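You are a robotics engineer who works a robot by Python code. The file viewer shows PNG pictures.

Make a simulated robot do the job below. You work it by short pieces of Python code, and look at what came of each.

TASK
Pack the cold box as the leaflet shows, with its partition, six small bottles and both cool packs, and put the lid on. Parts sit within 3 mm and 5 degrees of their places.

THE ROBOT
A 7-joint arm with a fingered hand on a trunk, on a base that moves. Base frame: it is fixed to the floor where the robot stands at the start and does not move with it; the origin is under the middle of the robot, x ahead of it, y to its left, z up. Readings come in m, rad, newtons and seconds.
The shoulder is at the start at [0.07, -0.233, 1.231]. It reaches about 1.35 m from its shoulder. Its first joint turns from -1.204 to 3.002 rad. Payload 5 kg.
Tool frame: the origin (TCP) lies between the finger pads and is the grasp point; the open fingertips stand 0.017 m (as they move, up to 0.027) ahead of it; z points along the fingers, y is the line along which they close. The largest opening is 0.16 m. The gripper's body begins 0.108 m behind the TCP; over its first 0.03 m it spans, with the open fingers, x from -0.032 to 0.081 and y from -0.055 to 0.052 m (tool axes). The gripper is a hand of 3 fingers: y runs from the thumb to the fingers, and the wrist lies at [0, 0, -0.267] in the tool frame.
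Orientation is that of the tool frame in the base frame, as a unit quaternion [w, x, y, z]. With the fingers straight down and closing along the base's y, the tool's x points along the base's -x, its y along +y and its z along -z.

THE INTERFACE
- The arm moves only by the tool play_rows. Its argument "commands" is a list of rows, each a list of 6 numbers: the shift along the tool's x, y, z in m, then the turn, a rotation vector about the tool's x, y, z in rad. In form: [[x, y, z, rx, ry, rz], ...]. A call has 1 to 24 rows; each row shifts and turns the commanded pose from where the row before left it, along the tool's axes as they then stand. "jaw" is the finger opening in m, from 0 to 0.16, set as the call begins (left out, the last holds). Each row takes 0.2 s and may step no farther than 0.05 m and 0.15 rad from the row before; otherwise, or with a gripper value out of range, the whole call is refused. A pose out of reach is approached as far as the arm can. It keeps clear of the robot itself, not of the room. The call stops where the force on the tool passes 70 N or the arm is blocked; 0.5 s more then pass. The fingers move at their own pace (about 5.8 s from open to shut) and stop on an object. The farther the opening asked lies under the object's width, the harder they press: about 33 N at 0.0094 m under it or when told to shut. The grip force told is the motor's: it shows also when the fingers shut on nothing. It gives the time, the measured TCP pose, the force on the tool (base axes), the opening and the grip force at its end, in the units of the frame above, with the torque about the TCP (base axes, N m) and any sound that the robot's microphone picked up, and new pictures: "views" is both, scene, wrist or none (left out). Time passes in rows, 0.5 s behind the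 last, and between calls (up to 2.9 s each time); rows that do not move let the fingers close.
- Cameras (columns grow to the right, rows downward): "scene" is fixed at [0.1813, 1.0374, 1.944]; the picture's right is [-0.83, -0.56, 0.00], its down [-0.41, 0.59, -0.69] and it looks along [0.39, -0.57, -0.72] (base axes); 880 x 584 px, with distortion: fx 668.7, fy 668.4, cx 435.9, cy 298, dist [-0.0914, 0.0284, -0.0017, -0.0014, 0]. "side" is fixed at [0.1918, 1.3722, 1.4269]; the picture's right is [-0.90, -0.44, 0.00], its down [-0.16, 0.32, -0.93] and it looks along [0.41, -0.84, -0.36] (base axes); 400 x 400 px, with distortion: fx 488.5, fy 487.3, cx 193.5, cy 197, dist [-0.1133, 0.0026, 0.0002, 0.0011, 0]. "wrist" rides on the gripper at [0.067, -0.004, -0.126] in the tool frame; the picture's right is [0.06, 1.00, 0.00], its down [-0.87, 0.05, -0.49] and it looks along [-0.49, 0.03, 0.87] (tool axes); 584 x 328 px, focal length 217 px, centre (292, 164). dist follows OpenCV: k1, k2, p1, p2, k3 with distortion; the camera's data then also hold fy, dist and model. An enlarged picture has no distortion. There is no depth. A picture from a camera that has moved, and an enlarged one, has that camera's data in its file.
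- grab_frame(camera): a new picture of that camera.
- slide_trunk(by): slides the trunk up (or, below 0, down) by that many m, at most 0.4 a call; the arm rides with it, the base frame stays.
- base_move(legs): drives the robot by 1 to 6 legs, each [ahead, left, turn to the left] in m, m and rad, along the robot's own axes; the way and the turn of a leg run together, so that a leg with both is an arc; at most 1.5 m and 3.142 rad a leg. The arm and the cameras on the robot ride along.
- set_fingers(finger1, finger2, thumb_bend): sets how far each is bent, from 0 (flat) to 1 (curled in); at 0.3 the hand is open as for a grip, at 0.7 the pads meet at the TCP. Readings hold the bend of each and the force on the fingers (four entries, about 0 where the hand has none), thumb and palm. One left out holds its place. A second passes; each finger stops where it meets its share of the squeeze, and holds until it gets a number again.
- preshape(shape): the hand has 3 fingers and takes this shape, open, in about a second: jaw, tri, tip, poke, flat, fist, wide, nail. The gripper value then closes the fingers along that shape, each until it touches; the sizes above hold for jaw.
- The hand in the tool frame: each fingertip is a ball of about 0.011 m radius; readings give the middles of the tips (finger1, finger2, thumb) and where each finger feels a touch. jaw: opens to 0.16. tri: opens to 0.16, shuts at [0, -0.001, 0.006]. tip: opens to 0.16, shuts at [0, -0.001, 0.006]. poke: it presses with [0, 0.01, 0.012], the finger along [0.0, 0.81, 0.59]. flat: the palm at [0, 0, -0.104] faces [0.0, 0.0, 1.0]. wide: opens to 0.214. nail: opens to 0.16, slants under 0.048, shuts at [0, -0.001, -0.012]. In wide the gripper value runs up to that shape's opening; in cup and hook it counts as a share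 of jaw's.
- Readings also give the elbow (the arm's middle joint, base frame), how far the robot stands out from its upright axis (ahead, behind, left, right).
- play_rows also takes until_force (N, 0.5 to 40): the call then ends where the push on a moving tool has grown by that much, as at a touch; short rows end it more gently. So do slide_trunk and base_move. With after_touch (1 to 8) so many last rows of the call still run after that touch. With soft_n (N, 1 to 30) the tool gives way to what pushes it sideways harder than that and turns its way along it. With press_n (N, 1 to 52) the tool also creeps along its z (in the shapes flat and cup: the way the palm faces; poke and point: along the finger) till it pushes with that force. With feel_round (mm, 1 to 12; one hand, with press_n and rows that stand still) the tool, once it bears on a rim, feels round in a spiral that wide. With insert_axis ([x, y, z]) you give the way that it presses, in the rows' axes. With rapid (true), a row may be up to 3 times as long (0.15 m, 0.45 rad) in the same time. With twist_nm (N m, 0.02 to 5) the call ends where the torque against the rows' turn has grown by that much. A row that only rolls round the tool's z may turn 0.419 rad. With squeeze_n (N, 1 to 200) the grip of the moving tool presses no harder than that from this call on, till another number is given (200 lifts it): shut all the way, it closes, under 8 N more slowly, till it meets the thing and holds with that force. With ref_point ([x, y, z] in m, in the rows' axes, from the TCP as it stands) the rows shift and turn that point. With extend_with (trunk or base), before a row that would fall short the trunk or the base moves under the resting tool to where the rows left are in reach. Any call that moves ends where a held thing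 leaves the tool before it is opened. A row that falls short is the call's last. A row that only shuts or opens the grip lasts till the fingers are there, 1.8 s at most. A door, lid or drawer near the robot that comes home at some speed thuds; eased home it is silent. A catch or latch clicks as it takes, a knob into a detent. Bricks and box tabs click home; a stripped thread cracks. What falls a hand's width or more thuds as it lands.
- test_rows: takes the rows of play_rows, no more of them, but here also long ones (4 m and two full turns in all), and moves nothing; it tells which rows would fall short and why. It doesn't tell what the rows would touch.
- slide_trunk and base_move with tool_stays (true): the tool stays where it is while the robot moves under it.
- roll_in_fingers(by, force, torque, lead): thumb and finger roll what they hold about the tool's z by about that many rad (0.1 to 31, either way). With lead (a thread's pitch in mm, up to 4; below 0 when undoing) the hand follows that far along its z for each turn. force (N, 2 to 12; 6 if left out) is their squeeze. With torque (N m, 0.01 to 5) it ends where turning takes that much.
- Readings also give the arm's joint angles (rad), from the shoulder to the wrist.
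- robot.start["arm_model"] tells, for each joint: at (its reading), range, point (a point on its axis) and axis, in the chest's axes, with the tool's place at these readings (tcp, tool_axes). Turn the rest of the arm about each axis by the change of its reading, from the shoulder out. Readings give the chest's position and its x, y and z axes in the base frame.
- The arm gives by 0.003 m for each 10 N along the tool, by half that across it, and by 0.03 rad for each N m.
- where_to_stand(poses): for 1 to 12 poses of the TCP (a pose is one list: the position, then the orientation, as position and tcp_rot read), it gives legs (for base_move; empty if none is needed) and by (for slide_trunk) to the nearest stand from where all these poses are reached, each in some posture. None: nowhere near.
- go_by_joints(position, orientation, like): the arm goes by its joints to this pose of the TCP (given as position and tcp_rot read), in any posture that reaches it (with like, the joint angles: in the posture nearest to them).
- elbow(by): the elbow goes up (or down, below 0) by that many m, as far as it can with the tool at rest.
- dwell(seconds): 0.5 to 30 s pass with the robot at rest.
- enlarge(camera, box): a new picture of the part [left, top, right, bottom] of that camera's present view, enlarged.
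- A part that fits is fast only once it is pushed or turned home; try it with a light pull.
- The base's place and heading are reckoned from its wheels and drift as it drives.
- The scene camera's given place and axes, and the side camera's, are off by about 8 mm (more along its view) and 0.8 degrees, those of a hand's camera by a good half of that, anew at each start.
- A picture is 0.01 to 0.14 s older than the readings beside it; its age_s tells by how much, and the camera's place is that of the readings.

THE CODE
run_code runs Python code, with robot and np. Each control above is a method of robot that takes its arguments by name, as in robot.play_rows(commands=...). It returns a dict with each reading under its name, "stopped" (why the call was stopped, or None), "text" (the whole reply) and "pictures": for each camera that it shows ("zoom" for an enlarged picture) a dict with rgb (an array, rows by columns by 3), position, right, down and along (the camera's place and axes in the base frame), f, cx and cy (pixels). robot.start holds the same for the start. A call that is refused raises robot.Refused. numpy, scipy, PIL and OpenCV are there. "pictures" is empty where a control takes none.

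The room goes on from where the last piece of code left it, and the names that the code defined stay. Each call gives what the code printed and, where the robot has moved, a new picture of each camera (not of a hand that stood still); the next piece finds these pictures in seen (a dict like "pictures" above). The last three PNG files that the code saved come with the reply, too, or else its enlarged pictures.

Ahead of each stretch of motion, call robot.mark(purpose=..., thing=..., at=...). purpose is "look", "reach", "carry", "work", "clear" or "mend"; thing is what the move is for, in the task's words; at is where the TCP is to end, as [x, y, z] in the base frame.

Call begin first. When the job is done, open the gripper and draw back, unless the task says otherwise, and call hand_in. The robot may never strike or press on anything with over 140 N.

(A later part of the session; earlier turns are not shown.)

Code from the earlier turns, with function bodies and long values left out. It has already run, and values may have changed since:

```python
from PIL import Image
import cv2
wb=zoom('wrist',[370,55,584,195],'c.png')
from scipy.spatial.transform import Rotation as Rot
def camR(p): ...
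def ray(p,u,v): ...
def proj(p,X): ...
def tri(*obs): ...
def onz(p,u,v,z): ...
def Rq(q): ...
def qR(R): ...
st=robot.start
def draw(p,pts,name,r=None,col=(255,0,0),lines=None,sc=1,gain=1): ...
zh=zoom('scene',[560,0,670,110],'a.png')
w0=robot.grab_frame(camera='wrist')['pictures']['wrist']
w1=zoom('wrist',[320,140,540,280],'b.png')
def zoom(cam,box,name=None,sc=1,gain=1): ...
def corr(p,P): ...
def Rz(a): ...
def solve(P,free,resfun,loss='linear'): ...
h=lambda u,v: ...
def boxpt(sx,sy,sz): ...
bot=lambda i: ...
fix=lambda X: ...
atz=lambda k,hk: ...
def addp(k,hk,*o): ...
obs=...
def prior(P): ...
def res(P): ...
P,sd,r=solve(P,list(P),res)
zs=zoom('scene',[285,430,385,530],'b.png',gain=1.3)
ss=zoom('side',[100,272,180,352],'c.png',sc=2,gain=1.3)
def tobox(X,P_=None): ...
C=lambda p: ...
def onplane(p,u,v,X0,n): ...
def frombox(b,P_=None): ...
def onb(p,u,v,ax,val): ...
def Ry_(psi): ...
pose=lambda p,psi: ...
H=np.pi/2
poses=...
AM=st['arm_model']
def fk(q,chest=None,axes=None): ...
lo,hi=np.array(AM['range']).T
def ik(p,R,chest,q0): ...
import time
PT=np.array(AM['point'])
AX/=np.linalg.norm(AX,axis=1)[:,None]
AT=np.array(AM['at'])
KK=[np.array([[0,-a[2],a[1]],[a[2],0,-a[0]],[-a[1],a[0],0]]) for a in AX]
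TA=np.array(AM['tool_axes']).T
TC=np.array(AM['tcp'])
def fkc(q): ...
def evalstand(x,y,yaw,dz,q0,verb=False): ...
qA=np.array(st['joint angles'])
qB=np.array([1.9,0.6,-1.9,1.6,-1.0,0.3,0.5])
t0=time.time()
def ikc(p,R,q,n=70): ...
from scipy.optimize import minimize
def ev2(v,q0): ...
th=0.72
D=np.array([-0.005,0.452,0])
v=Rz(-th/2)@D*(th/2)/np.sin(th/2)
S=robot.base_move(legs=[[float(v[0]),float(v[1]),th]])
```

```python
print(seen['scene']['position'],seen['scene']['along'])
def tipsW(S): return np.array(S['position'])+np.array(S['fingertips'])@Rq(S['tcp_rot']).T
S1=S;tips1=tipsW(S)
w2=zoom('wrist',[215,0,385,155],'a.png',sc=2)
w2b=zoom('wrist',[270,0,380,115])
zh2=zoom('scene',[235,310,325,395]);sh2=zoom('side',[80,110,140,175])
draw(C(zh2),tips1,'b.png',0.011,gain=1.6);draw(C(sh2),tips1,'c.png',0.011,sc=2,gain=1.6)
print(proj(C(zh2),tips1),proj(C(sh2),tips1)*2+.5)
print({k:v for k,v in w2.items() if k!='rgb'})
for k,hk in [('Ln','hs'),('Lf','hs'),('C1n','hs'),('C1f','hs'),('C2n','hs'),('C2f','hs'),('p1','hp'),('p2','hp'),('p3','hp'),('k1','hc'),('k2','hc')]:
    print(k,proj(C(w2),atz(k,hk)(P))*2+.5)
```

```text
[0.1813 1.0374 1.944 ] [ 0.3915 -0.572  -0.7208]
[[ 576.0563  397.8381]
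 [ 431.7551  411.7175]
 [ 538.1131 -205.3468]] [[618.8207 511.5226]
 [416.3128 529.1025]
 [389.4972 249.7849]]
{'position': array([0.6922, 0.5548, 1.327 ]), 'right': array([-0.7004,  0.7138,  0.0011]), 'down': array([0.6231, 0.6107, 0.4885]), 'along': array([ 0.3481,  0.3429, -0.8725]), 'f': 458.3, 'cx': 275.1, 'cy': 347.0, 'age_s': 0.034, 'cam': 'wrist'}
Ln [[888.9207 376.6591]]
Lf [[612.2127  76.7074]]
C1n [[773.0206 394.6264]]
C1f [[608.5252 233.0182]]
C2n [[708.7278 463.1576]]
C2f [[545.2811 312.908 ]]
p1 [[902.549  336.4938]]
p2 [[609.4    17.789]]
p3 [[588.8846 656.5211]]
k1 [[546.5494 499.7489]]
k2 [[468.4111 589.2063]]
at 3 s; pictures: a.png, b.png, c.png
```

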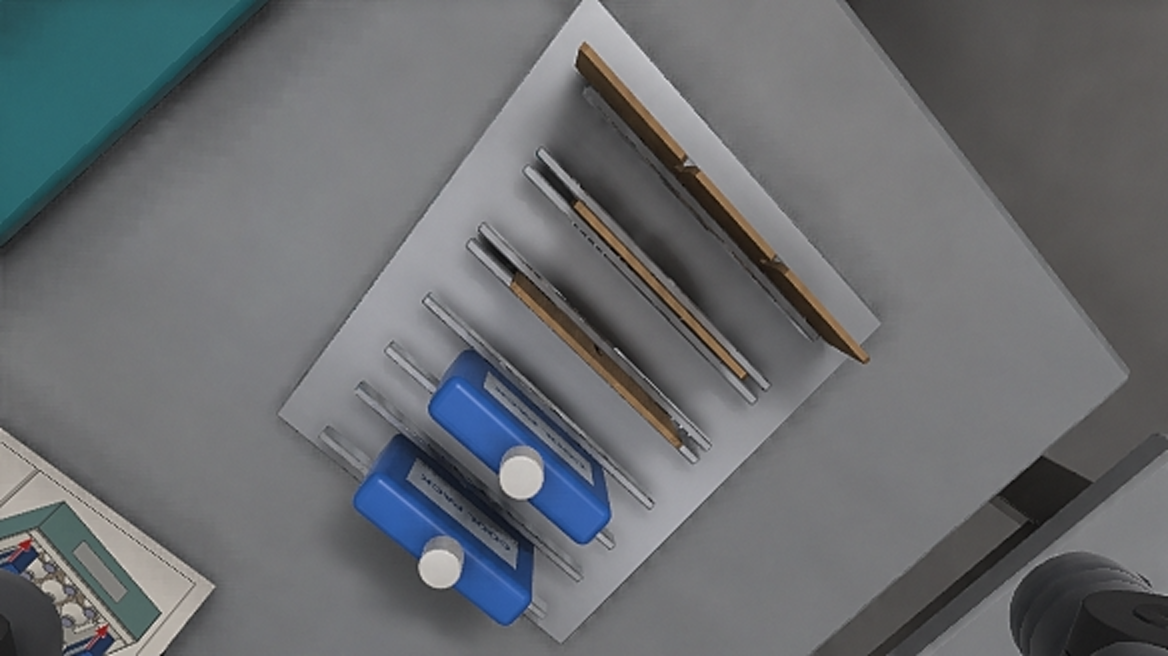

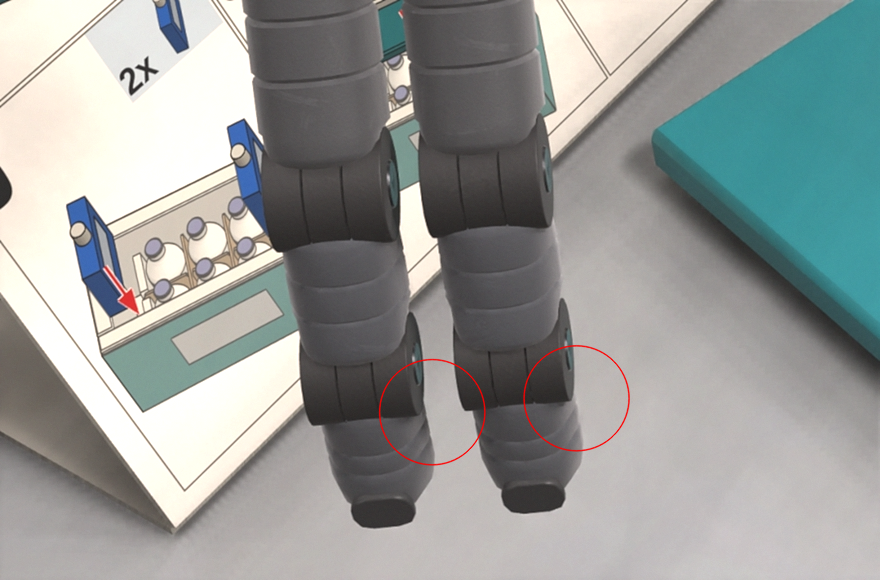

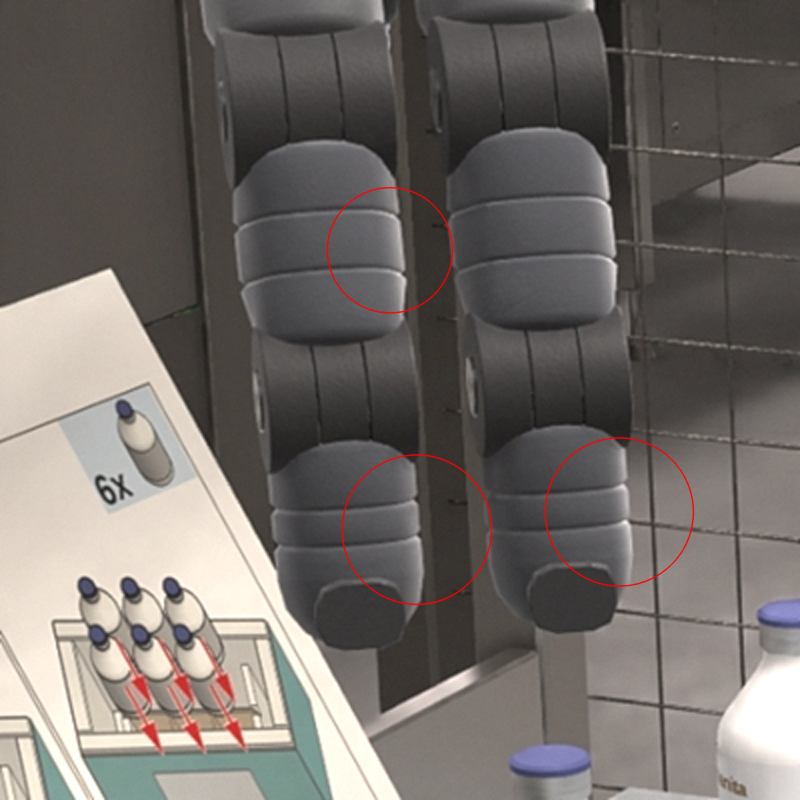

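```python
for p in (wb,w1,w0): p['old']=True
def Told(X,P): return Rz(P['odo'][2])@(np.array(X)-[0.7,0.3,0])+[0.7+P['odo'][0],0.3+P['odo'][1],0]
def corr(p,P):
    c=P['c_'+p['cam']]
    if '_R' not in p:
        U,_,Vt=np.linalg.svd(camR(p));p['_R']=U@Vt
    R=p['_R']
    q=dict(p); q['position']=p['position']+R.T@c[:3]
    R2=cv2.Rodrigues(np.array(c[3:]))[0]@R
    if p['cam']!='wrist' or p.get('old'):
        q['position']=Told(q['position'],P);R2=R2@Rz(P['odo'][2]).T
    q['right'],q['down'],q['along']=R2
    return q
P['odo']=np.zeros(3)
fo=lambda X:(lambda P:Told(X,P))
obs=obs[:-6]+[(p,fo(f(P)),u,v) for p,f,u,v in obs[-6:]]
obs+=[(zh2,fix(tips1[0]),528,459),(zh2,fix(tips1[1]),380,473),(sh2,fix(tips1[0]),*h(561,558)),(sh2,fix(tips1[1]),*h(351,574))]
for k,hk,u,v in [('Ln','hs',866,360),('Lf','hs',584,46),('C1n','hs',743,376),('C1f','hs',578,205),('C2n','hs',679,444),('C2f','hs',513,285),('p1','hp',881,324),('p3','hp',559,642),('k1','hc',520,478),('k2','hc',440,568)]:
    obs.append((w2,atz(k,hk),*h(u,v)))
zh['sig']=3;zh2['sig']=6;sh2['sig']=4
def res(P):
    Cc={};r=[]
    for p,f,u,v in obs:
        if id(p) not in Cc: Cc[id(p)]=corr(p,P)
        r.append((proj(Cc[id(p)],f(P))[0]-[u,v])/p.get('sig',1.2))
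    return np.r_[np.concatenate(r),prior(P)]
P,sd,r=solve(P,list(P),res)
for k in P: print(k,P[k],sd[k])
print(np.round(r.fun,1))
```

```text
c_scene [ 0.0016  0.0009  0.0001 -0.0069 -0.0032  0.0085] [0.0043 0.004  0.008  0.0023 0.0026 0.0026]
c_side [-0.      0.0011 -0.0012 -0.0089 -0.007  -0.0032] [0.0046 0.0025 0.0091 0.0012 0.0026 0.0021]
c_wrist [ 0.0012 -0.0049 -0.0115  0.0023  0.0002 -0.0028] [0.002  0.0017 0.0016 0.0031 0.0034 0.0033]
box [ 0.6891 -0.0208  0.079 ] [0.0041 0.0037 0.0061]
bs [0.1552 0.2857 0.1289] [0.001  0.0016 0.0009]
zt [0.8175] [0.0022]
bh [0.1044] [0.001]
hs [0.0756] [0.0012]
hp [0.0045] [0.0015]
hc [0.1113] [0.0015]
hl [0.0234] [0.0013]
b0 [0.8426 0.1369] [0.0033 0.0032]
b1 [ 0.8485 -0.0058] [0.0041 0.0039]
b2 [ 0.8349 -0.1399] [0.0048 0.0046]
b3 [0.9907 0.0634] [0.004  0.0039]
b4 [1.0946 0.0129] [0.0046 0.0044]
b5 [ 1.1067 -0.146 ] [0.0053 0.0051]
Ln [0.6352 0.7025] [0.0013 0.0012]
Lf [0.6415 0.5268] [0.0014 0.0014]
C1n [0.6777 0.6691] [0.0013 0.0012]
C1f [0.6823 0.5651] [0.0013 0.0013]
C2n [0.7198 0.6712] [0.0013 0.0013]
C2f [0.7244 0.5669] [0.0014 0.0013]
p1 [0.6101 0.7186] [0.0014 0.0014]
p2 [0.6193 0.5093] [0.0017 0.0017]
p3 [0.8588 0.7296] [0.002  0.0017]
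k1 [0.7775 0.6206] [0.0015 0.0014]
k2 [0.8353 0.6232] [0.0018 0.0015]
l1 [0.9167 0.2138] [0.0033 0.003 ]
l2 [0.6412 0.2717] [0.0026 0.0025]
l3 [0.6728 0.4176] [0.0019 0.0019]
l4 [0.9482 0.3609] [0.0028 0.0026]
odo [-0.0058 -0.0185 -0.0223] [0.0035 0.005  0.005 ]
[-0.4 -0.2  0.3  1.   0.3 -0.2 -0.1  0.8  1.1 -0.  -0.3 -1.4  0.4 -0.4  0.1  0.   0.7 -0.  -0.5  0.5 -0.1 -0.5 -0.7 -0.  -1.1  0.2  0.4 -0.7  0.3
  0.2  0.2  0.9 -0.4  0.   0.3 -0.2 -0.2 -0.1  0.2 -0.1 -0.3  0.4  0.  -0.2 -0.   0.6  0.1 -0.  -0.1  0.   0.3 -0.  -0.4  0.2  0.1 -0.2 -0.1  0.2
  0.4  0.4  0.2 -0.1  0.2  0.1 -0.1  1.6 -0.8 -0.1  0.9 -0.1 -0.2 -0.6  0.   0.4 -0.2 -0.2  0.4 -0.8  0.1 -0.5 -0.1  0.9 -0.5 -0.4  1.2 -0.7  0.7
  0.1 -1.5  0.6  0.4  0.1 -0.7 -0.2 -0.1  0.   0.1 -1.  -0.3  0.6  0.4 -0.5 -0.2  0.8  0.3 -1.1  0.1 -0.1 -0.3  0.4 -0.3  0.1  0.5 -0.4  0.5  0.5
 -1.1 -1.1  0.3 -0.2 -0.5  0.9 -0.9  0.2 -0.3 -0.   0.1 -0.3 -0.3  0.7  0.1  0.6  0.5 -1.2  0.  -0.4  0.3  0.   0.1 -0.4  0.6  0.1 -1.2 -0.3  0.1
 -0.4  0.8 -0.2  0.5  0.2  0.3  0.   0.6  0.4 -0.4 -0.7  0.8  0.1 -0.8 -0.2 -0.8  0.   0.2  0.1  0.  -0.6 -0.3  0.7 -0.   0.1 -0.1 -0.7 -0.6 -0.3
  0.3 -1.2 -1.6  0.3  0.  -0.4]
at 3 s; pictures: none, as the robot has not moved
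```

```python
def cur(): return np.array(S['position']),Rq(S['tcp_rot'])
def path_pts(pts,blend=0.04):
    pts=[np.array(p,float) for p in pts];out=[pts[0]]
    for i in range(1,len(pts)-1):
        a,b,c=pts[i-1:i+2];bl=blend[i-1] if hasattr(blend,'__len__') else blend
        la,lc=np.linalg.norm(b-a),np.linalg.norm(c-b)
        p0=b+(a-b)*min(bl/la,0.5 if i>1 else 0.95);p2=b+(c-b)*min(bl/lc,0.5 if i<len(pts)-2 else 0.95)
        for t in np.linspace(0,1,12): out.append((1-t)**2*p0+2*t*(1-t)*b+t*t*p2)
    out.append(pts[-1]);out=np.array(out)
    s=np.r_[0,np.cumsum(np.linalg.norm(np.diff(out,axis=0),axis=1))];return out,s
def plan(via,R1=None,n=None,rot=(0,1),blend=0.04,vmax=0.045,wmax=0.14,start=None,ease=True):
    p0,R0_=start or cur();R1=R0_ if R1 is None else R1
    out,s=path_pts([p0]+list(via),blend);rv=Rot.from_matrix(R1@R0_.T).as_rotvec()
    for nn in range(n or 1,80):
        t=np.linspace(0,1,nn+1)
        if ease and nn>3:
            tm=(t[1:]+t[:-1])/2;a=min(0.3,2.5/nn);w=np.minimum(1,np.minimum(tm,1-tm)/a);t=np.r_[0,np.cumsum(w)]/w.sum()
        Ps=np.array([np.interp(t*s[-1],s,out[:,k]) for k in range(3)]).T
        u=np.clip((t-rot[0])/(rot[1]-rot[0]),0,1)
        Rs=[Rot.from_rotvec(rv*x).as_matrix()@R0_ for x in u]
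        rows=np.array([np.r_[Rs[i].T@(Ps[i+1]-Ps[i]),Rot.from_matrix(Rs[i].T@Rs[i+1]).as_rotvec()] for i in range(nn)])
        if np.linalg.norm(rows[:,:3],axis=1).max()<=vmax and np.linalg.norm(rows[:,3:],axis=1).max()<=wmax: break
    return rows.tolist()
def show(S):
    R=Rq(S['tcp_rot'])
    print('t',S['clock'],'pos',S['position'],'psi %.4f'%np.arctan2(-R[1,0],-R[0,0]),'z',R[:,2].round(4),'F',S['contact_force'],'T',S['torque'],'w',S['gripper_width'],'gf',S['grasp_force'],'stop',S['stopped'])
    print('   tips',S['fingertips'],'ff',S['finger forces'],'q',S['joint angles'])
    known=('clock','position','tcp_rot','contact_force','torque','gripper_width','grasp_force','shape','bend','finger forces','fingertips','joint angles','elbow','trunk','robot x','stands out','chest')
    for l in S['text'].split('\n'):
        if not l.startswith(known): print('   >',l)
def play(rows,**kw):
    global S
    k=int(np.ceil(len(rows)/24));m=int(np.ceil(len(rows)/k))
    for i in range(0,len(rows),m):
        S=robot.play_rows(commands=rows[i:i+m],**kw)
        if S['stopped']: break
    show(S);return S
def go(via,R1=None,n=None,rot=(0,1),blend=0.04,vmax=0.045,start=None,ease=True,**kw):
    return play(plan(via,R1,n,rot,blend,vmax,start=start,ease=ease),**kw)
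def mark(purpose,thing,at): robot.mark(purpose=purpose,thing=thing,at=[round(float(v),4) for v in at])
tgt=[0.6384,0.6155,0.935]
rows=plan([[0.645,0.6145,1.03],tgt],Ry_(H+0.039),n=22,rot=(0,0.8),blend=0.08)
print(robot.test_rows(commands=rows)['text'])
```

```text
every row is in reach
fingertips at the last pose, as now bent (base frame): [[0.549, 0.598, 0.93], [0.548, 0.628, 0.93], [0.73, 0.621, 0.932]]
at 3 s; pictures: scene, wrist, side
```

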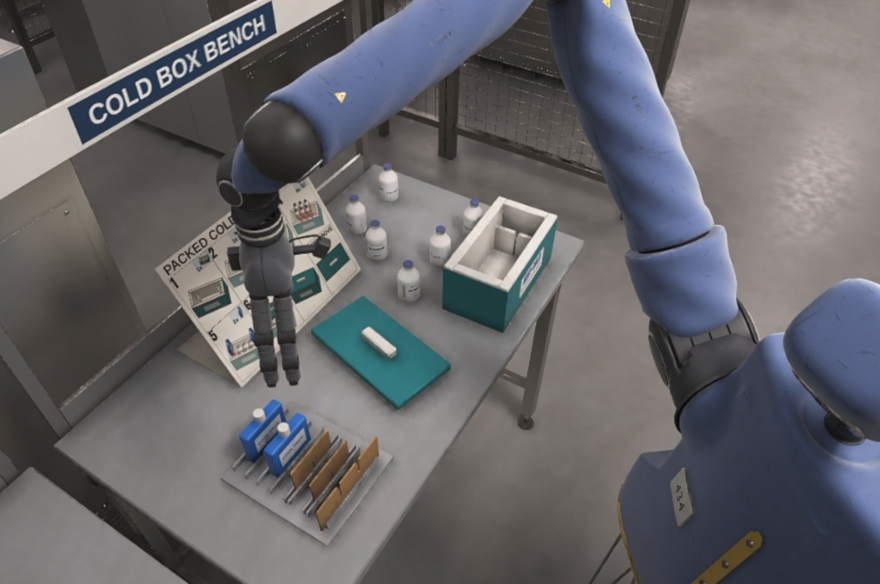

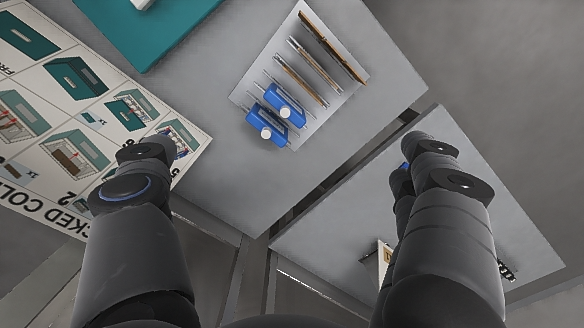

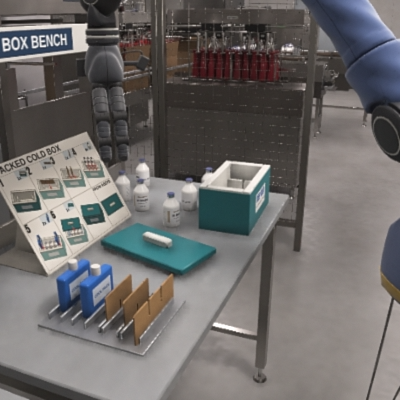

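```python
mark('reach','long partition strip',[0.6384,0.6155,0.886])
play(rows,jaw=0.024)
S2=S;tips2=tipsW(S)
def grab(cam):
    p=robot.grab_frame(camera=cam)['pictures'][cam];p['cam']=cam;return p
w3=zoom('wrist',[150,0,434,250],'a.png',sc=2,gain=1.3)
sh3=zoom('side',[95,195,215,345],'b.png',sc=2,gain=1.4)
```

```text
t 8.5 pos [0.6371, 0.6181, 0.9359] psi 1.6104 z [ 0.0028  0.0029 -1.    ] F [0.1, -0.4, -1.7] T [0.01, -0.02, -0.03] w 0.0233 gf 0.0 stop None
   tips [[0.0143, 0.0232, 0.0067], [-0.0144, 0.0223, 0.0057], [0.0004, -0.0236, 0.0051]] ff [0.0, 0.0, 0.0, 0.0, 0.1, 0.0] q [-0.771, 2.393, 0.644, 2.248, -0.986, 0.237, 0.408]
   > joints allow a turn about the tool's z of: [2.618, -3.316]
at 9 s; pictures: scene, wrist, side, a.png, b.png
```

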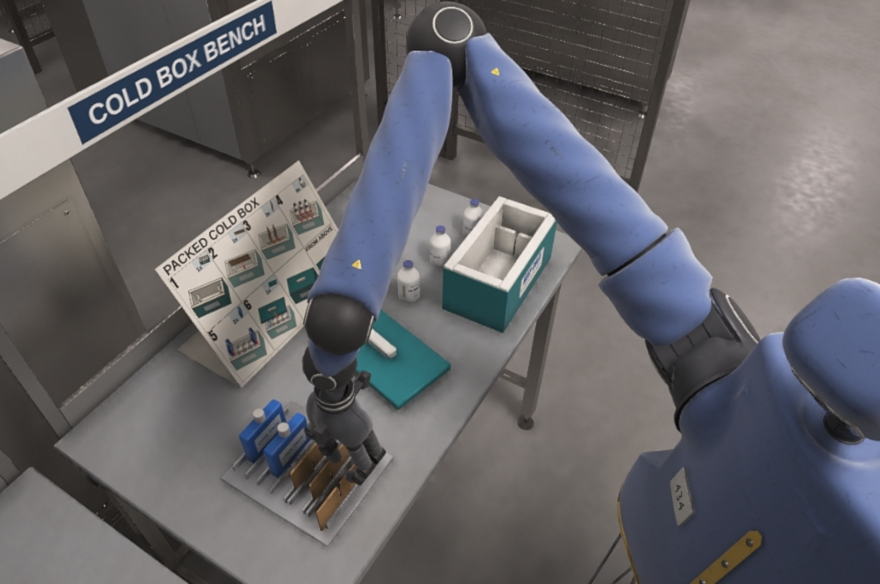

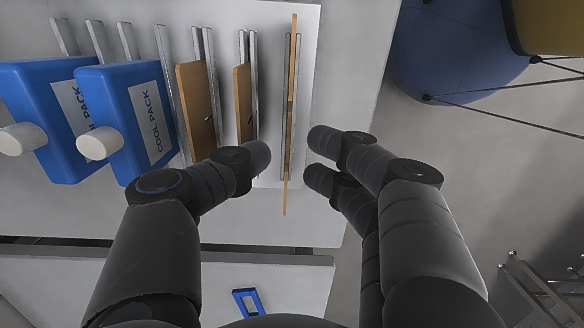

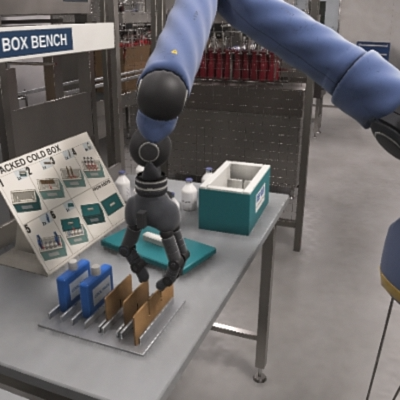

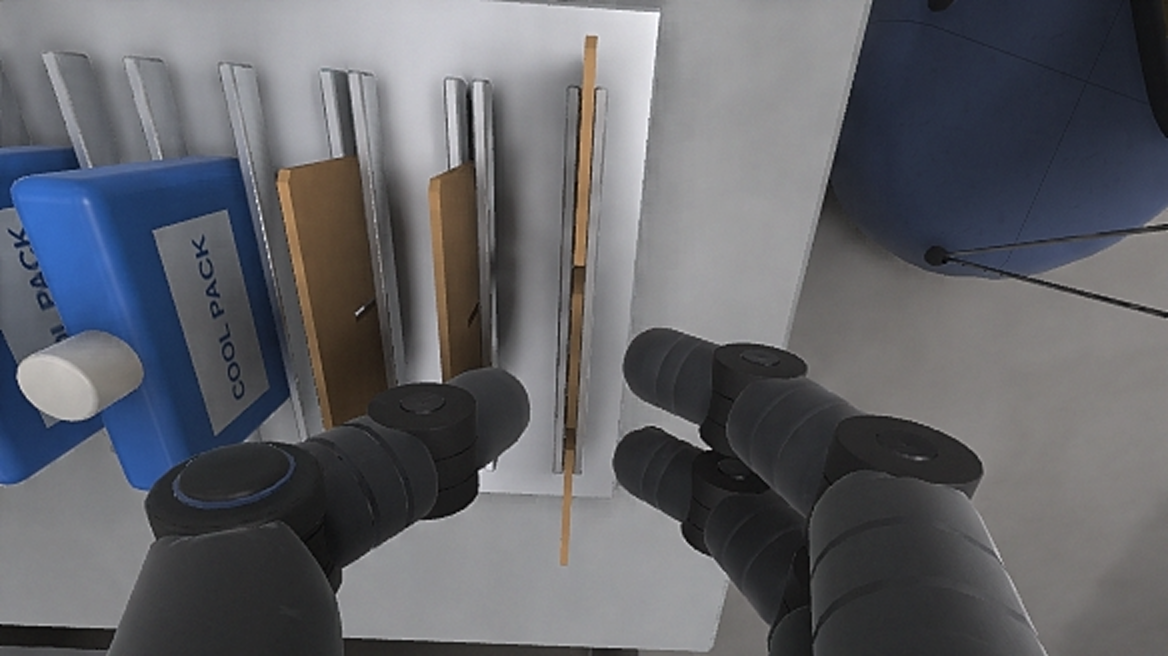

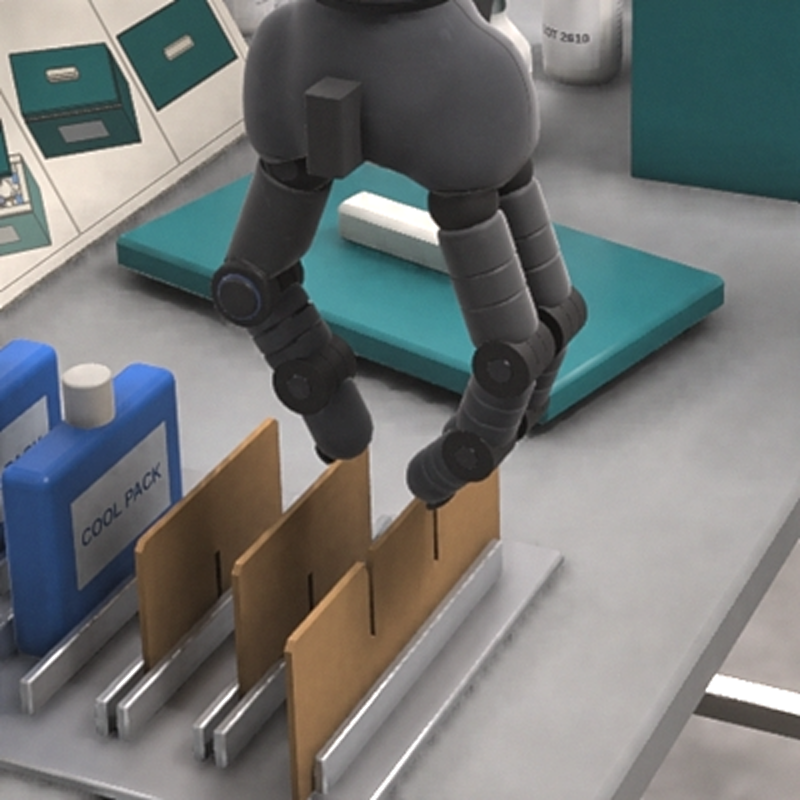

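```python
def totool(X,S_=None):
    S_=S_ or S; return Rq(S_['tcp_rot']).T@(np.array(X)-S_['position'])
def fromtool(x,S_=None):
    S_=S_ or S; return np.array(S_['position'])+np.array(x,float)@Rq(S_['tcp_rot']).T
def ontool(p,u,v,ax,val,S_=None):
    S_=S_ or S;n=np.eye(3)[ax]; return totool(onplane(C(p),u,v,fromtool(n*val,S_),Rq(S_['tcp_rot'])@n),S_)
for nm,uv,x in [('f tip',(433,478),-0.0144),('f dip',(464,455),-0.027),('f pip',(499,371),-0.029),('t tip',(344,432),0),('t ip',(298,386),-0.013),('t mp',(238,296),-0.015)]:
    print(nm,ontool(sh3,*h(*uv),0,x))
print('mm per px',np.dot(tips2[0]-sh3['position'],sh3['along'])/sh3['f']/2*1000)
draw(C(w3),tips2,'a.png',0.011,sc=2,gain=1.5)
draw(C(sh3),tips2,'b.png',0.011,sc=2,gain=1.5)
print(proj(C(w3),tips2)*2+.5)
for k,hk in [('Ln','hs'),('Lf','hs'),('C1f','hs'),('C2f','hs'),('p1','hp'),('p2','hp'),('k1','hc')]:
    print(k,proj(C(w3),atz(k,hk)(P))*2+.5)
```

```text
f tip [-0.0144  0.0224  0.0092]
f dip [-0.027   0.0414 -0.0116]
f pip [-0.029   0.0568 -0.0503]
t tip [ 0.     -0.0225  0.0071]
t ip [-0.013  -0.0344 -0.017 ]
t mp [-0.015  -0.0574 -0.0515]
mm per px 0.38960513730679236
[[669.4227 383.4642]
 [653.734  473.1882]
 [496.4679 422.0845]]
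Ln [[566.3345 560.6088]]
Lf [[599.6249  47.5642]]
C1f [[443.5479 189.8137]]
C2f [[295.1277 180.7228]]
p1 [[614.3584 494.4531]]
p2 [[663.3457  13.2908]]
k1 [[ 68.9047 386.7671]]
at 9 s; pictures: a.png, b.png
```

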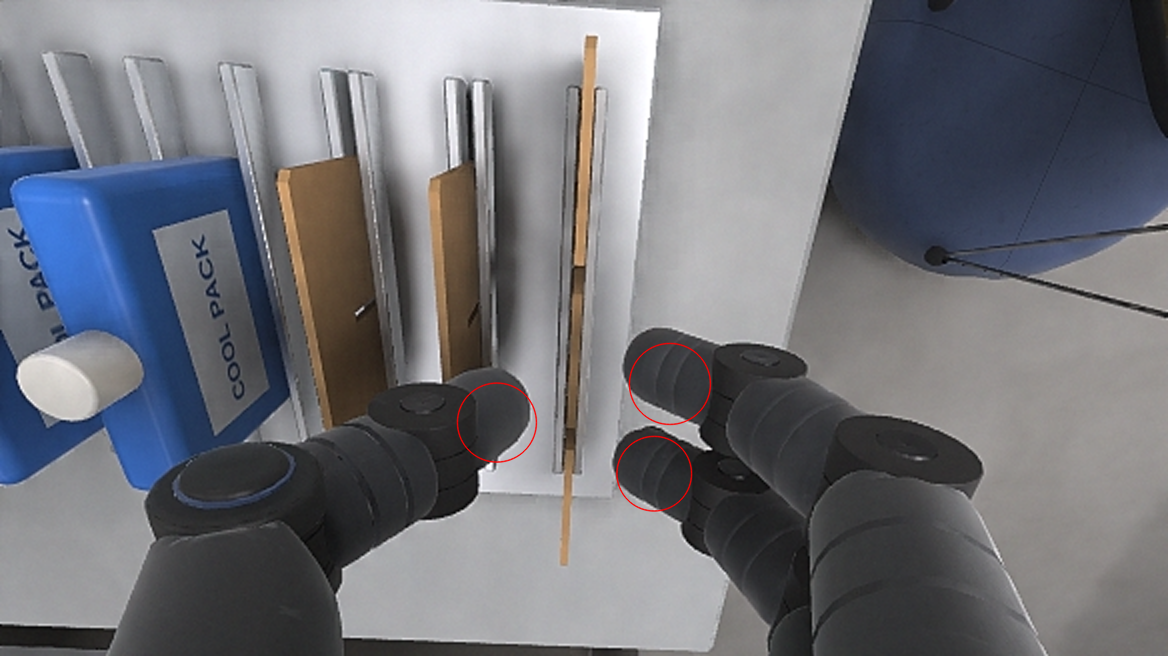

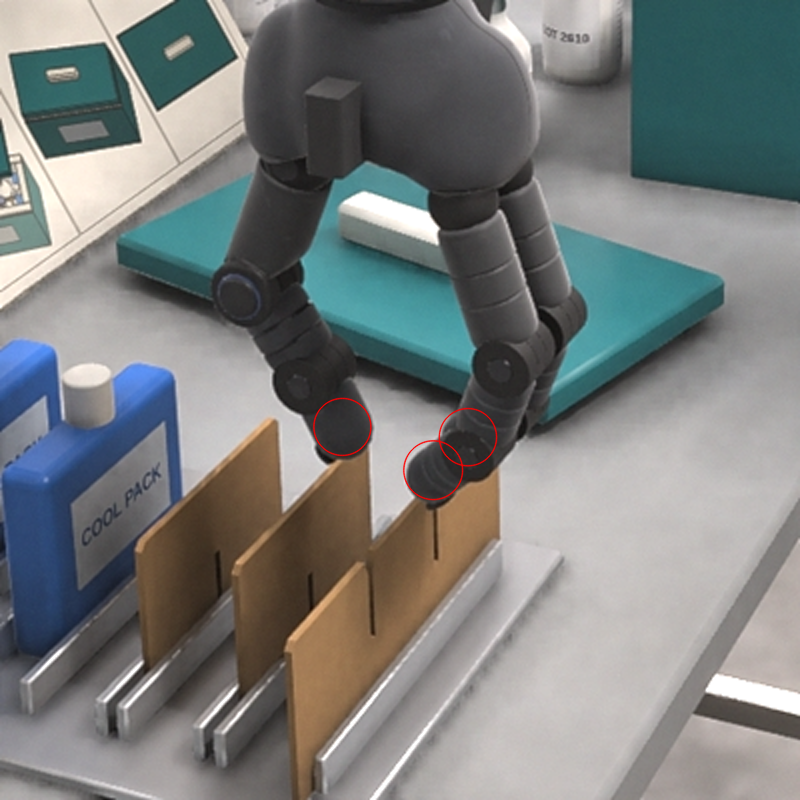

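```python
from scipy.ndimage import map_coordinates, gaussian_filter, gaussian_filter1d
w3t=zoom('wrist',[235,115,345,200])
def edge1(p,q,n,w=8,sign=0,ch=None):
    if '_g' not in p: p['_g']=[gaussian_filter(p['rgb'][...,k].astype(float),0.7) for k in range(3)]
    s=np.arange(-w,w+.01,0.25);t=np.array([-n[1],n[0]]);pr=0
    Hh,Ww=p['rgb'].shape[:2]
    if not(2<q[0]<Ww-3 and 2<q[1]<Hh-3): return None,0
    for o in (-1,0,1):
        xy=q[None]+s[:,None]*n+o*t
        pr=pr+np.array([map_coordinates(g,[xy[:,1],xy[:,0]],order=1,mode='nearest') for g in p['_g']])/3
    d=gaussian_filter1d(pr,2,axis=1,order=1)*4
    if ch is not None: d=(np.array(ch)@d)[None]
    m=np.sqrt((d**2).mean(0)) if sign==0 else sign*d.mean(0)
    i=int(np.argmax(m));return q+s[i]*n,m[i]
def conv(pa,pb,uv): return np.array([(uv[0]-pa['cx'])/pa['f']*pb['f']+pb['cx'],(uv[1]-pa['cy'])/pa['f']*pb['f']+pb['cy']])
sph=[];im=cv2.resize(np.clip(w3t['rgb']*1.5,0,255).astype(np.uint8),None,fx=2,fy=2)
for i,(c,rr,angs) in enumerate([((665,369),41,np.arange(120,275,10)),((650,464),37,np.arange(130,275,10)),((490,406),39,np.arange(-100,45,10))]):
    c=conv(w3,w3t,h(*c));rr=rr/2*w3t['f']/w3['f'];E=[]
    for a in np.radians(angs):
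        n=np.array([np.cos(a),np.sin(a)]);e,m=edge1(w3t,c+rr*n,n,7,1);E.append(e);cv2.circle(im,(int(e[0]*2+1),int(e[1]*2+1)),2,(255,0,0),-1)
    sph.append((w3t,tips2[i],np.array(E)))
Image.fromarray(im).save('a.png')
w3a=zoom('wrist',[165,5,335,125],'b.png',sc=2,gain=1.3)
w3b=zoom('wrist',[250,150,325,222],'c.png',sc=2,gain=1.3)
```

```text
at 9 s; pictures: a.png, b.png, c.png
```

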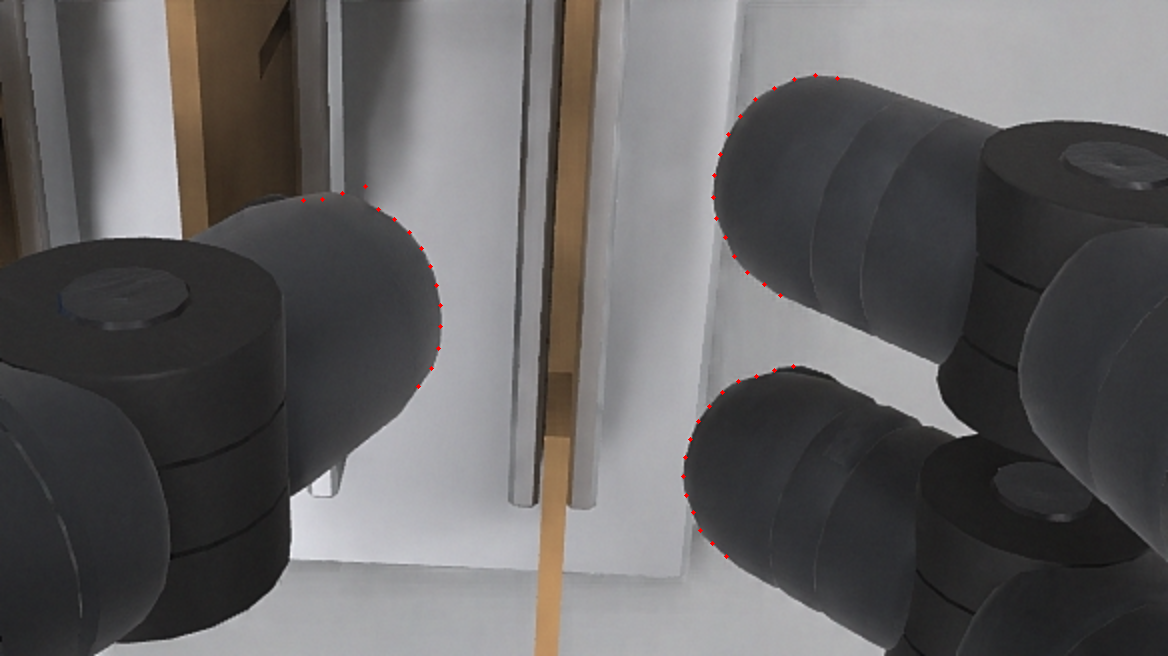

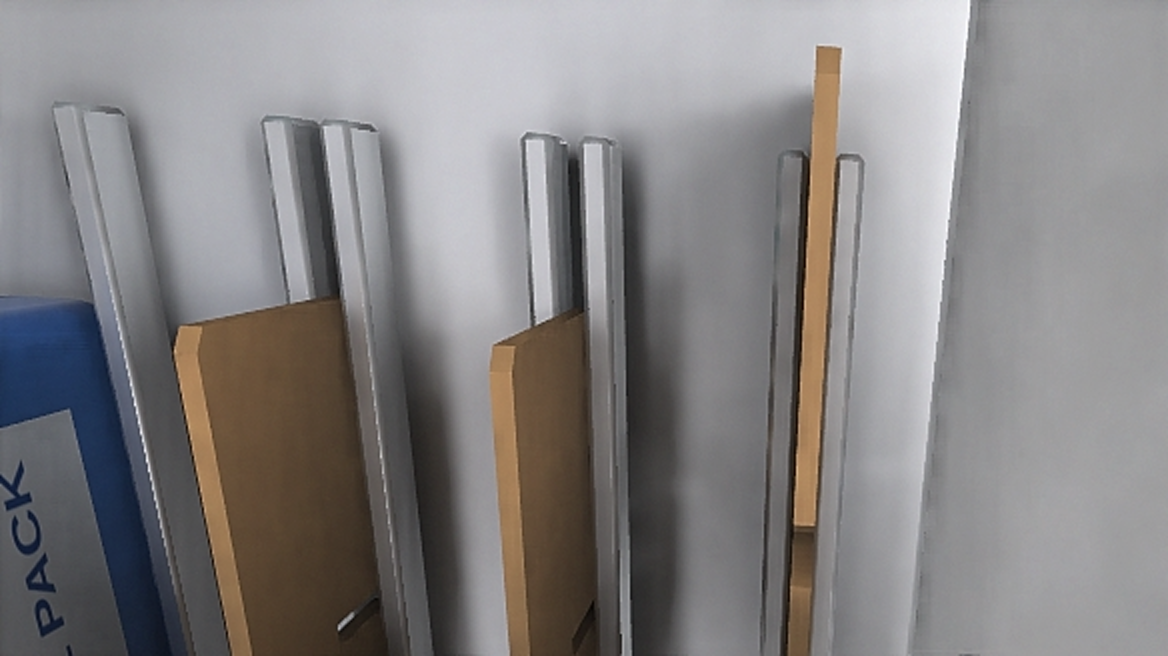

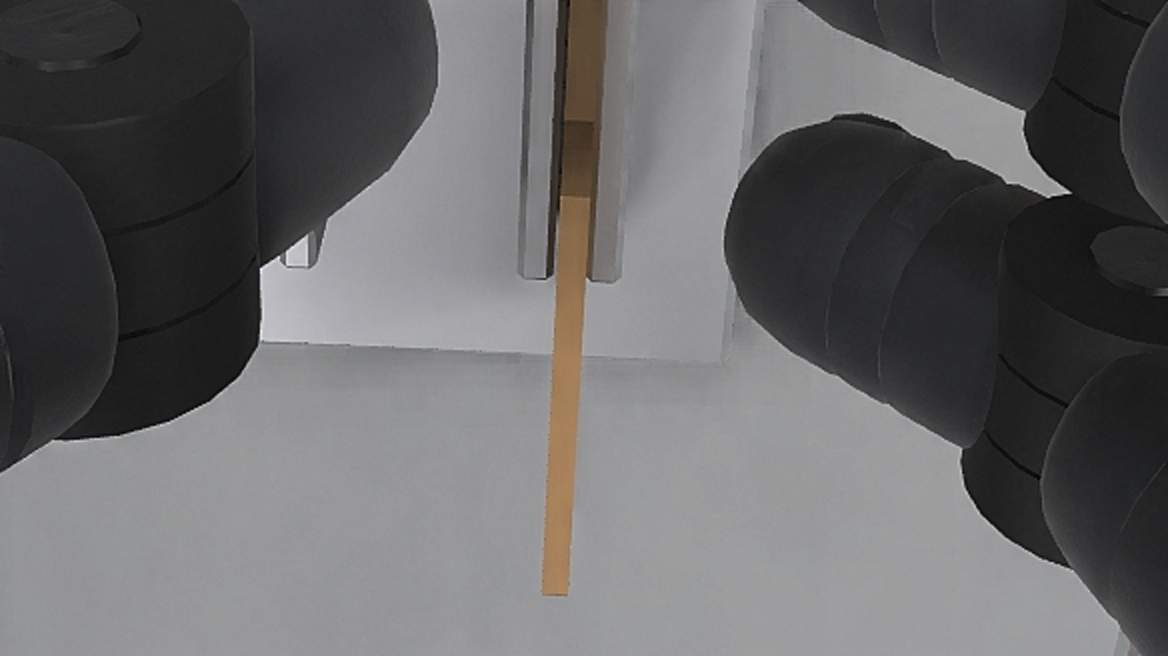

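```python
sph[2]=(sph[2][0],sph[2][1],sph[2][2][4:]);sph[1]=(sph[1][0],sph[1][1],sph[1][2][:-1]);sph[0]=(sph[0][0],sph[0][1],sph[0][2][1:])
def sp_(k,s,n,z):   # point on a strip in the rack; s,z may be functions of P
    def f(P):
        x,y,yaw,lean=P[k];Lh=P['dim'][0] if k=='L' else P['dim'][1];c=P['dim'][2];m=P['dim'][3];t=P['dim'][4];top=P['dim'][5];sl_=P['dim'][6]
        ss_=eval(s);zz=eval(z)
        return np.array([x,y,P['zt'][0]])+Rz(yaw)@np.array([n*t/2+lean*(zz-top),ss_,zz])
    s=compile(s,'','eval');z=compile(z,'','eval');return f
P['dim']=np.array([0.089,0.053,0.003,0.005,0.0035,0.077,0.028])
P['L']=np.array([0.6384,0.615,0.04,0]);P['C1']=np.array([0.68,0.617,0.04,0]);P['C2']=np.array([0.722,0.619,0.04,0])
T_,Tc='top','top-c'
o2=[(w3a,'L','-Lh+c',0,T_,827,73),(w3a,'L','-Lh',0,Tc,828.5,46),(w3a,'L','-sl_-m',0,T_,804,526),(w3a,'L','-sl_+m',0,T_,801,587),(w3b,'L','sl_-m',0,T_,579,121),(w3b,'L','sl_+m',0,T_,574.5,197),(w3b,'L','Lh-c',0,T_,555,595),
(w3a,'L','-Lh',1,Tc,816,46),(w3a,'L','-Lh',-1,Tc,841.5,47),
(ss,'L','Lh',-1,Tc,344,457),(ss,'L','Lh-c',-1,T_,352,434),(ss,'L','sl_+m',-1,T_,479,292),(ss,'L','sl_-m',-1,T_,500,268),(ss,'L','-sl_+m',-1,T_,597,158),(ss,'L','-sl_-m',-1,T_,620,136),(ss,'L','-Lh+c',-1,T_,721,20),(ss,'L','-Lh',-1,Tc,728,26),(ss,'L','Lh',-1,"P['hp'][0]+c",358,727),
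(w3a,'C1','-Lh+c',0,T_,502,372),(w3a,'C1','-Lh',0,Tc,505,345),(w3a,'C2','-Lh+c',0,T_,186,353),(w3a,'C2','-Lh',0,Tc,190,326),
(ss,'C1','Lh',-1,Tc,246,316),(ss,'C1','Lh-c',-1,T_,254,294),(ss,'C1','-Lh+c',-1,T_,481,60),(ss,'C1','-Lh',-1,Tc,489,66),
(ss,'C2','Lh',-1,Tc,67,272),(ss,'C2','Lh-c',-1,T_,75,251),(ss,'C2','-Lh+c',-1,T_,314,25),(ss,'C2','-Lh',-1,Tc,322,31)]
n0=len(obs)
obs+=[(p,sp_(k,s,n,z),*h(u,v)) for p,k,s,n,z,u,v in o2]
o3=[('Lh',Tc,338,489),('Lh-c',T_,343,475),('sl_+m',T_,455,331),('sl_-m',T_,470,308),('-sl_+m',T_,563,190),('-sl_-m',T_,578,169),('-Lh+c',T_,679,39)]
obs+=[(zs,sp_('L',s,-1,z),u,v) for s,z,u,v in o3]
obs+=[(w3,atz('k1','hc'),*h(58,386)),(sh3,fix(tips2[1]),*h(435,475)),(sh3,fix(tips2[2]),*h(344,432))]
zs['sig']=2
for p in (w3,w3a,w3b,w3t): p['stop']='s2'
for p in (w2,w2b): p['stop']='s1'
for p in (wb,w1,w0): p['stop']='s0'
for k in ('s0','s1','s2'): P[k]=np.zeros(6)
STOPS=['s0','s1','s2']
_corr=corr
def corr2(p,P):
    if p.get('stop') in P:
        Q=dict(P);Q['c_wrist']=P['c_wrist']+P[p['stop']];return _corr(p,Q)
    return _corr(p,P)
def res(P):
    Cc={};r=[]
    for p,f,u,v in obs:
        if id(p) not in Cc: Cc[id(p)]=corr2(p,P)
        r.append((proj(Cc[id(p)],f(P))[0]-[u,v])/p.get('sig',1.2))
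    for p,X,E in sph:
        q=corr(p,P);c=camR(q)@(X-q['position']);d=np.c_[(E[:,0]-p['cx'])/p['f'],(E[:,1]-p['cy'])/p['f'],np.ones(len(E))];d/=np.linalg.norm(d,axis=1)[:,None]
        r.append((np.linalg.norm(np.cross(d,c),axis=1)-0.011)/0.001)
    for k in STOPS: r.append(P[k]/np.array([.0007]*3+[.002]*3))
    r.append(np.array([P['L'][3],P['C1'][3],P['C2'][3]])/0.02)
    return np.r_[np.concatenate(r),prior(P)]
P,sd,r=solve(P,list(P),res)
for k in P: print(k,P[k],sd[k])
print(np.round(r.fun[2*n0:],1))
print('strip top centre in tool',totool(sp_('L','0',0,'top')(P)))
```

```text
c_scene [ 0.0012 -0.003   0.0129 -0.0075 -0.0044  0.0061] [0.0041 0.0038 0.005  0.0019 0.0023 0.0024]
c_side [-0.0014 -0.0029  0.0136 -0.0091 -0.0087 -0.0052] [0.0045 0.0019 0.0052 0.0011 0.0025 0.0018]
c_wrist [ 0.0023 -0.0007 -0.0092 -0.0031 -0.0007 -0.0033] [0.0005 0.0005 0.0008 0.0024 0.003  0.0031]
box [ 0.6892 -0.0133  0.0809] [0.0029 0.0024 0.0048]
bs [0.1539 0.2833 0.1277] [0.0007 0.0012 0.0007]
zt [0.8216] [0.0012]
bh [0.1036] [0.0009]
hs [0.0752] [0.0012]
hp [0.0062] [0.0011]
hc [0.11] [0.0013]
hl [0.0235] [0.0012]
b0 [0.841  0.1429] [0.0023 0.0022]
b1 [0.8469 0.0016] [0.003  0.0028]
b2 [ 0.8336 -0.1313] [0.0035 0.0032]
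b3 [0.9879 0.0701] [0.0029 0.0028]
b4 [1.0911 0.0199] [0.0033 0.0033]
b5 [ 1.1028 -0.1373] [0.0038 0.0036]
Ln [0.635  0.7037] [0.0008 0.0008]
Lf [0.6413 0.5296] [0.0008 0.0009]
C1n [0.6771 0.6706] [0.0008 0.0008]
C1f [0.6817 0.5675] [0.0008 0.0008]
C2n [0.7188 0.6726] [0.0008 0.0009]
C2f [0.7235 0.5693] [0.0008 0.0009]
p1 [0.6097 0.7199] [0.0009 0.0009]
p2 [0.6189 0.513 ] [0.001 0.001]
p3 [0.8559 0.7308] [0.0012 0.0013]
k1 [0.7762 0.6222] [0.0008 0.0008]
k2 [0.8336 0.6248] [0.0009 0.0011]
l1 [0.9145 0.2193] [0.0023 0.0021]
l2 [0.6412 0.2768] [0.0017 0.0016]
l3 [0.6724 0.4213] [0.0012 0.0013]
l4 [0.9456 0.3652] [0.0019 0.0019]
odo [-0.0075 -0.0094 -0.0192] [0.0029 0.0037 0.0039]
dim [0.0894 0.0534 0.0031 0.0045 0.0031 0.0753 0.0279] [0.0003 0.0003 0.0001 0.0001 0.0004 0.0011 0.0002]
L [ 0.6388  0.6169  0.043  -0.0048] [0.0005 0.0006 0.0041 0.0083]
C1 [ 0.6806  0.6186  0.0409 -0.0004] [0.0006 0.0007 0.0063 0.0197]
C2 [ 0.7225  0.6204  0.0429 -0.0016] [0.0006 0.0007 0.0065 0.0197]
s0 [ 0.0001 -0.0003 -0.0002  0.0007  0.0001  0.0004] [0.0007 0.0006 0.0007 0.0017 0.0018 0.0019]
s1 [ 0.0002 -0.0004 -0.0003 -0.0012 -0.001  -0.0002] [0.0006 0.0006 0.0007 0.0016 0.0017 0.0018]
s2 [-0.0003 -0.0007  0.0001 -0.0013  0.0008  0.    ] [0.0005 0.0006 0.0006 0.0018 0.0018 0.0019]
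[ 0.1  0.5  0.   0.  -0.1 -0.2 -0.1 -0.  -0.  -0.2  0.2 -0.2 -0.3 -0.2 -0.1 -0.4 -0.1 -0.   0.2  0.3 -0.1  0.5  0.3 -0.3 -0.1  0.4  1.2 -0.7 -0.8
 -0.   0.4 -0.3 -0.  -0.4 -0.2  1.1 -0.2  0.3  0.1  0.1 -0.2 -0.   0.6 -0.2  0.3 -0.4 -0.2 -0.1  0.3 -0.1 -0.1 -0.2  0.1  0.2 -0.2  0.3 -0.2 -0.4
 -0.5 -0.5 -0.2 -0.2 -0.1  0.  -0.6 -0.   0.7 -0.  -0.5  0.1  0.4 -0.3 -1.1  1.1 -0.6  0.6 -0.1  0.1 -0.2 -0.1 -0.8 -0.5 -0.2 -0.1  0.3  0.5  0.6
  0.6  0.7  0.8  0.9  0.7  0.7  0.4 -0.  -0.3 -0.3 -0.1 -0.2 -0.1 -0.  -0.2 -0.3 -0.3 -0.4 -0.4 -0.5 -0.9 -0.8  0.3  0.3  0.2  0.1 -0.  -0.1 -0.2
 -0.1  0.   0.1 -0.1  0.1 -0.5 -0.4  0.3  0.1  0.2  0.2 -0.5 -0.4 -0.6 -0.5 -0.1 -0.4 -1.   0.2 -0.6  0.4  0.  -0.2 -0.  -0.1  0.1 -0.4  0.9 -0.6
 -0.4  0.5 -0.2 -0.4  1.  -0.8 -0.7 -0.4  0.6 -0.2 -1.3 -0.4 -0.1 -0.5]
strip top centre in tool [ 0.0014 -0.0015  0.039 ]
at 9 s; pictures: none, as the robot has not moved
```

```python
mark('reach','long partition strip',[0.6384,0.6169,0.8955])
go([[0.6384,0.6169,0.8955]],Ry_(H+0.043),n=5,jaw=0.014)
Z=[0,0,0,0,0,0]
print(totool(sp_('L','0',0,'top')(P)))
if abs(totool(sp_('L','0',0,'top')(P))[1])<0.0015:
    play([Z]*4,jaw=0.0,squeeze_n=15)
w4=zoom('wrist',[150,0,434,280],'a.png',sc=2,gain=1.3)
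sh4=zoom('side',[95,225,205,350],'b.png',sc=2,gain=1.4)
```

```text
t 9.9 pos [0.6384, 0.617, 0.8955] psi 1.6104 z [ 0.0028  0.0029 -1.    ] F [0.3, 0.0, 0.0] T [0.01, -0.04, -0.02] w 0.0142 gf 0.0 stop None
   tips [[0.0156, 0.0172, 0.0057], [-0.015, 0.0174, 0.0059], [0.0001, -0.0181, 0.0051]] ff [0.0, 0.1, 0.0, 0.1, 0.0, 0.0] q [-0.843, 2.395, 0.634, 2.241, -0.96, 0.168, 0.401]
   > joints allow a turn about the tool's z of: [2.618, -3.316]
[ 0.0001 -0.0004 -0.0014]
t 11.6 pos [0.6384, 0.6169, 0.8955] psi 1.6104 z [ 0.0028  0.0029 -1.    ] F [0.0, 0.5, 1.1] T [-0.01, 0.03, 0.01] w 0.0011 gf 14.5 stop None
   tips [[0.0148, 0.0091, 0.0058], [-0.0152, 0.009, 0.0057], [0.0003, -0.0103, 0.0043]] ff [6.0, 6.2, 0.0, 0.0, 11.7, 0.1] q [-0.843, 2.393, 0.634, 2.239, -0.96, 0.168, 0.401]
   > mean force: [-0.06, -0.03, 0.07]
   > touch: [[0.0149, 0.0016, 0.0058], [-0.0149, 0.0007, 0.0058], [0.0002, -0.0019, 0.0038]]
   > joints allow a turn about the tool's z of: [2.618, -3.316]
at 12 s; pictures: scene, wrist, side, a.png, b.png
```

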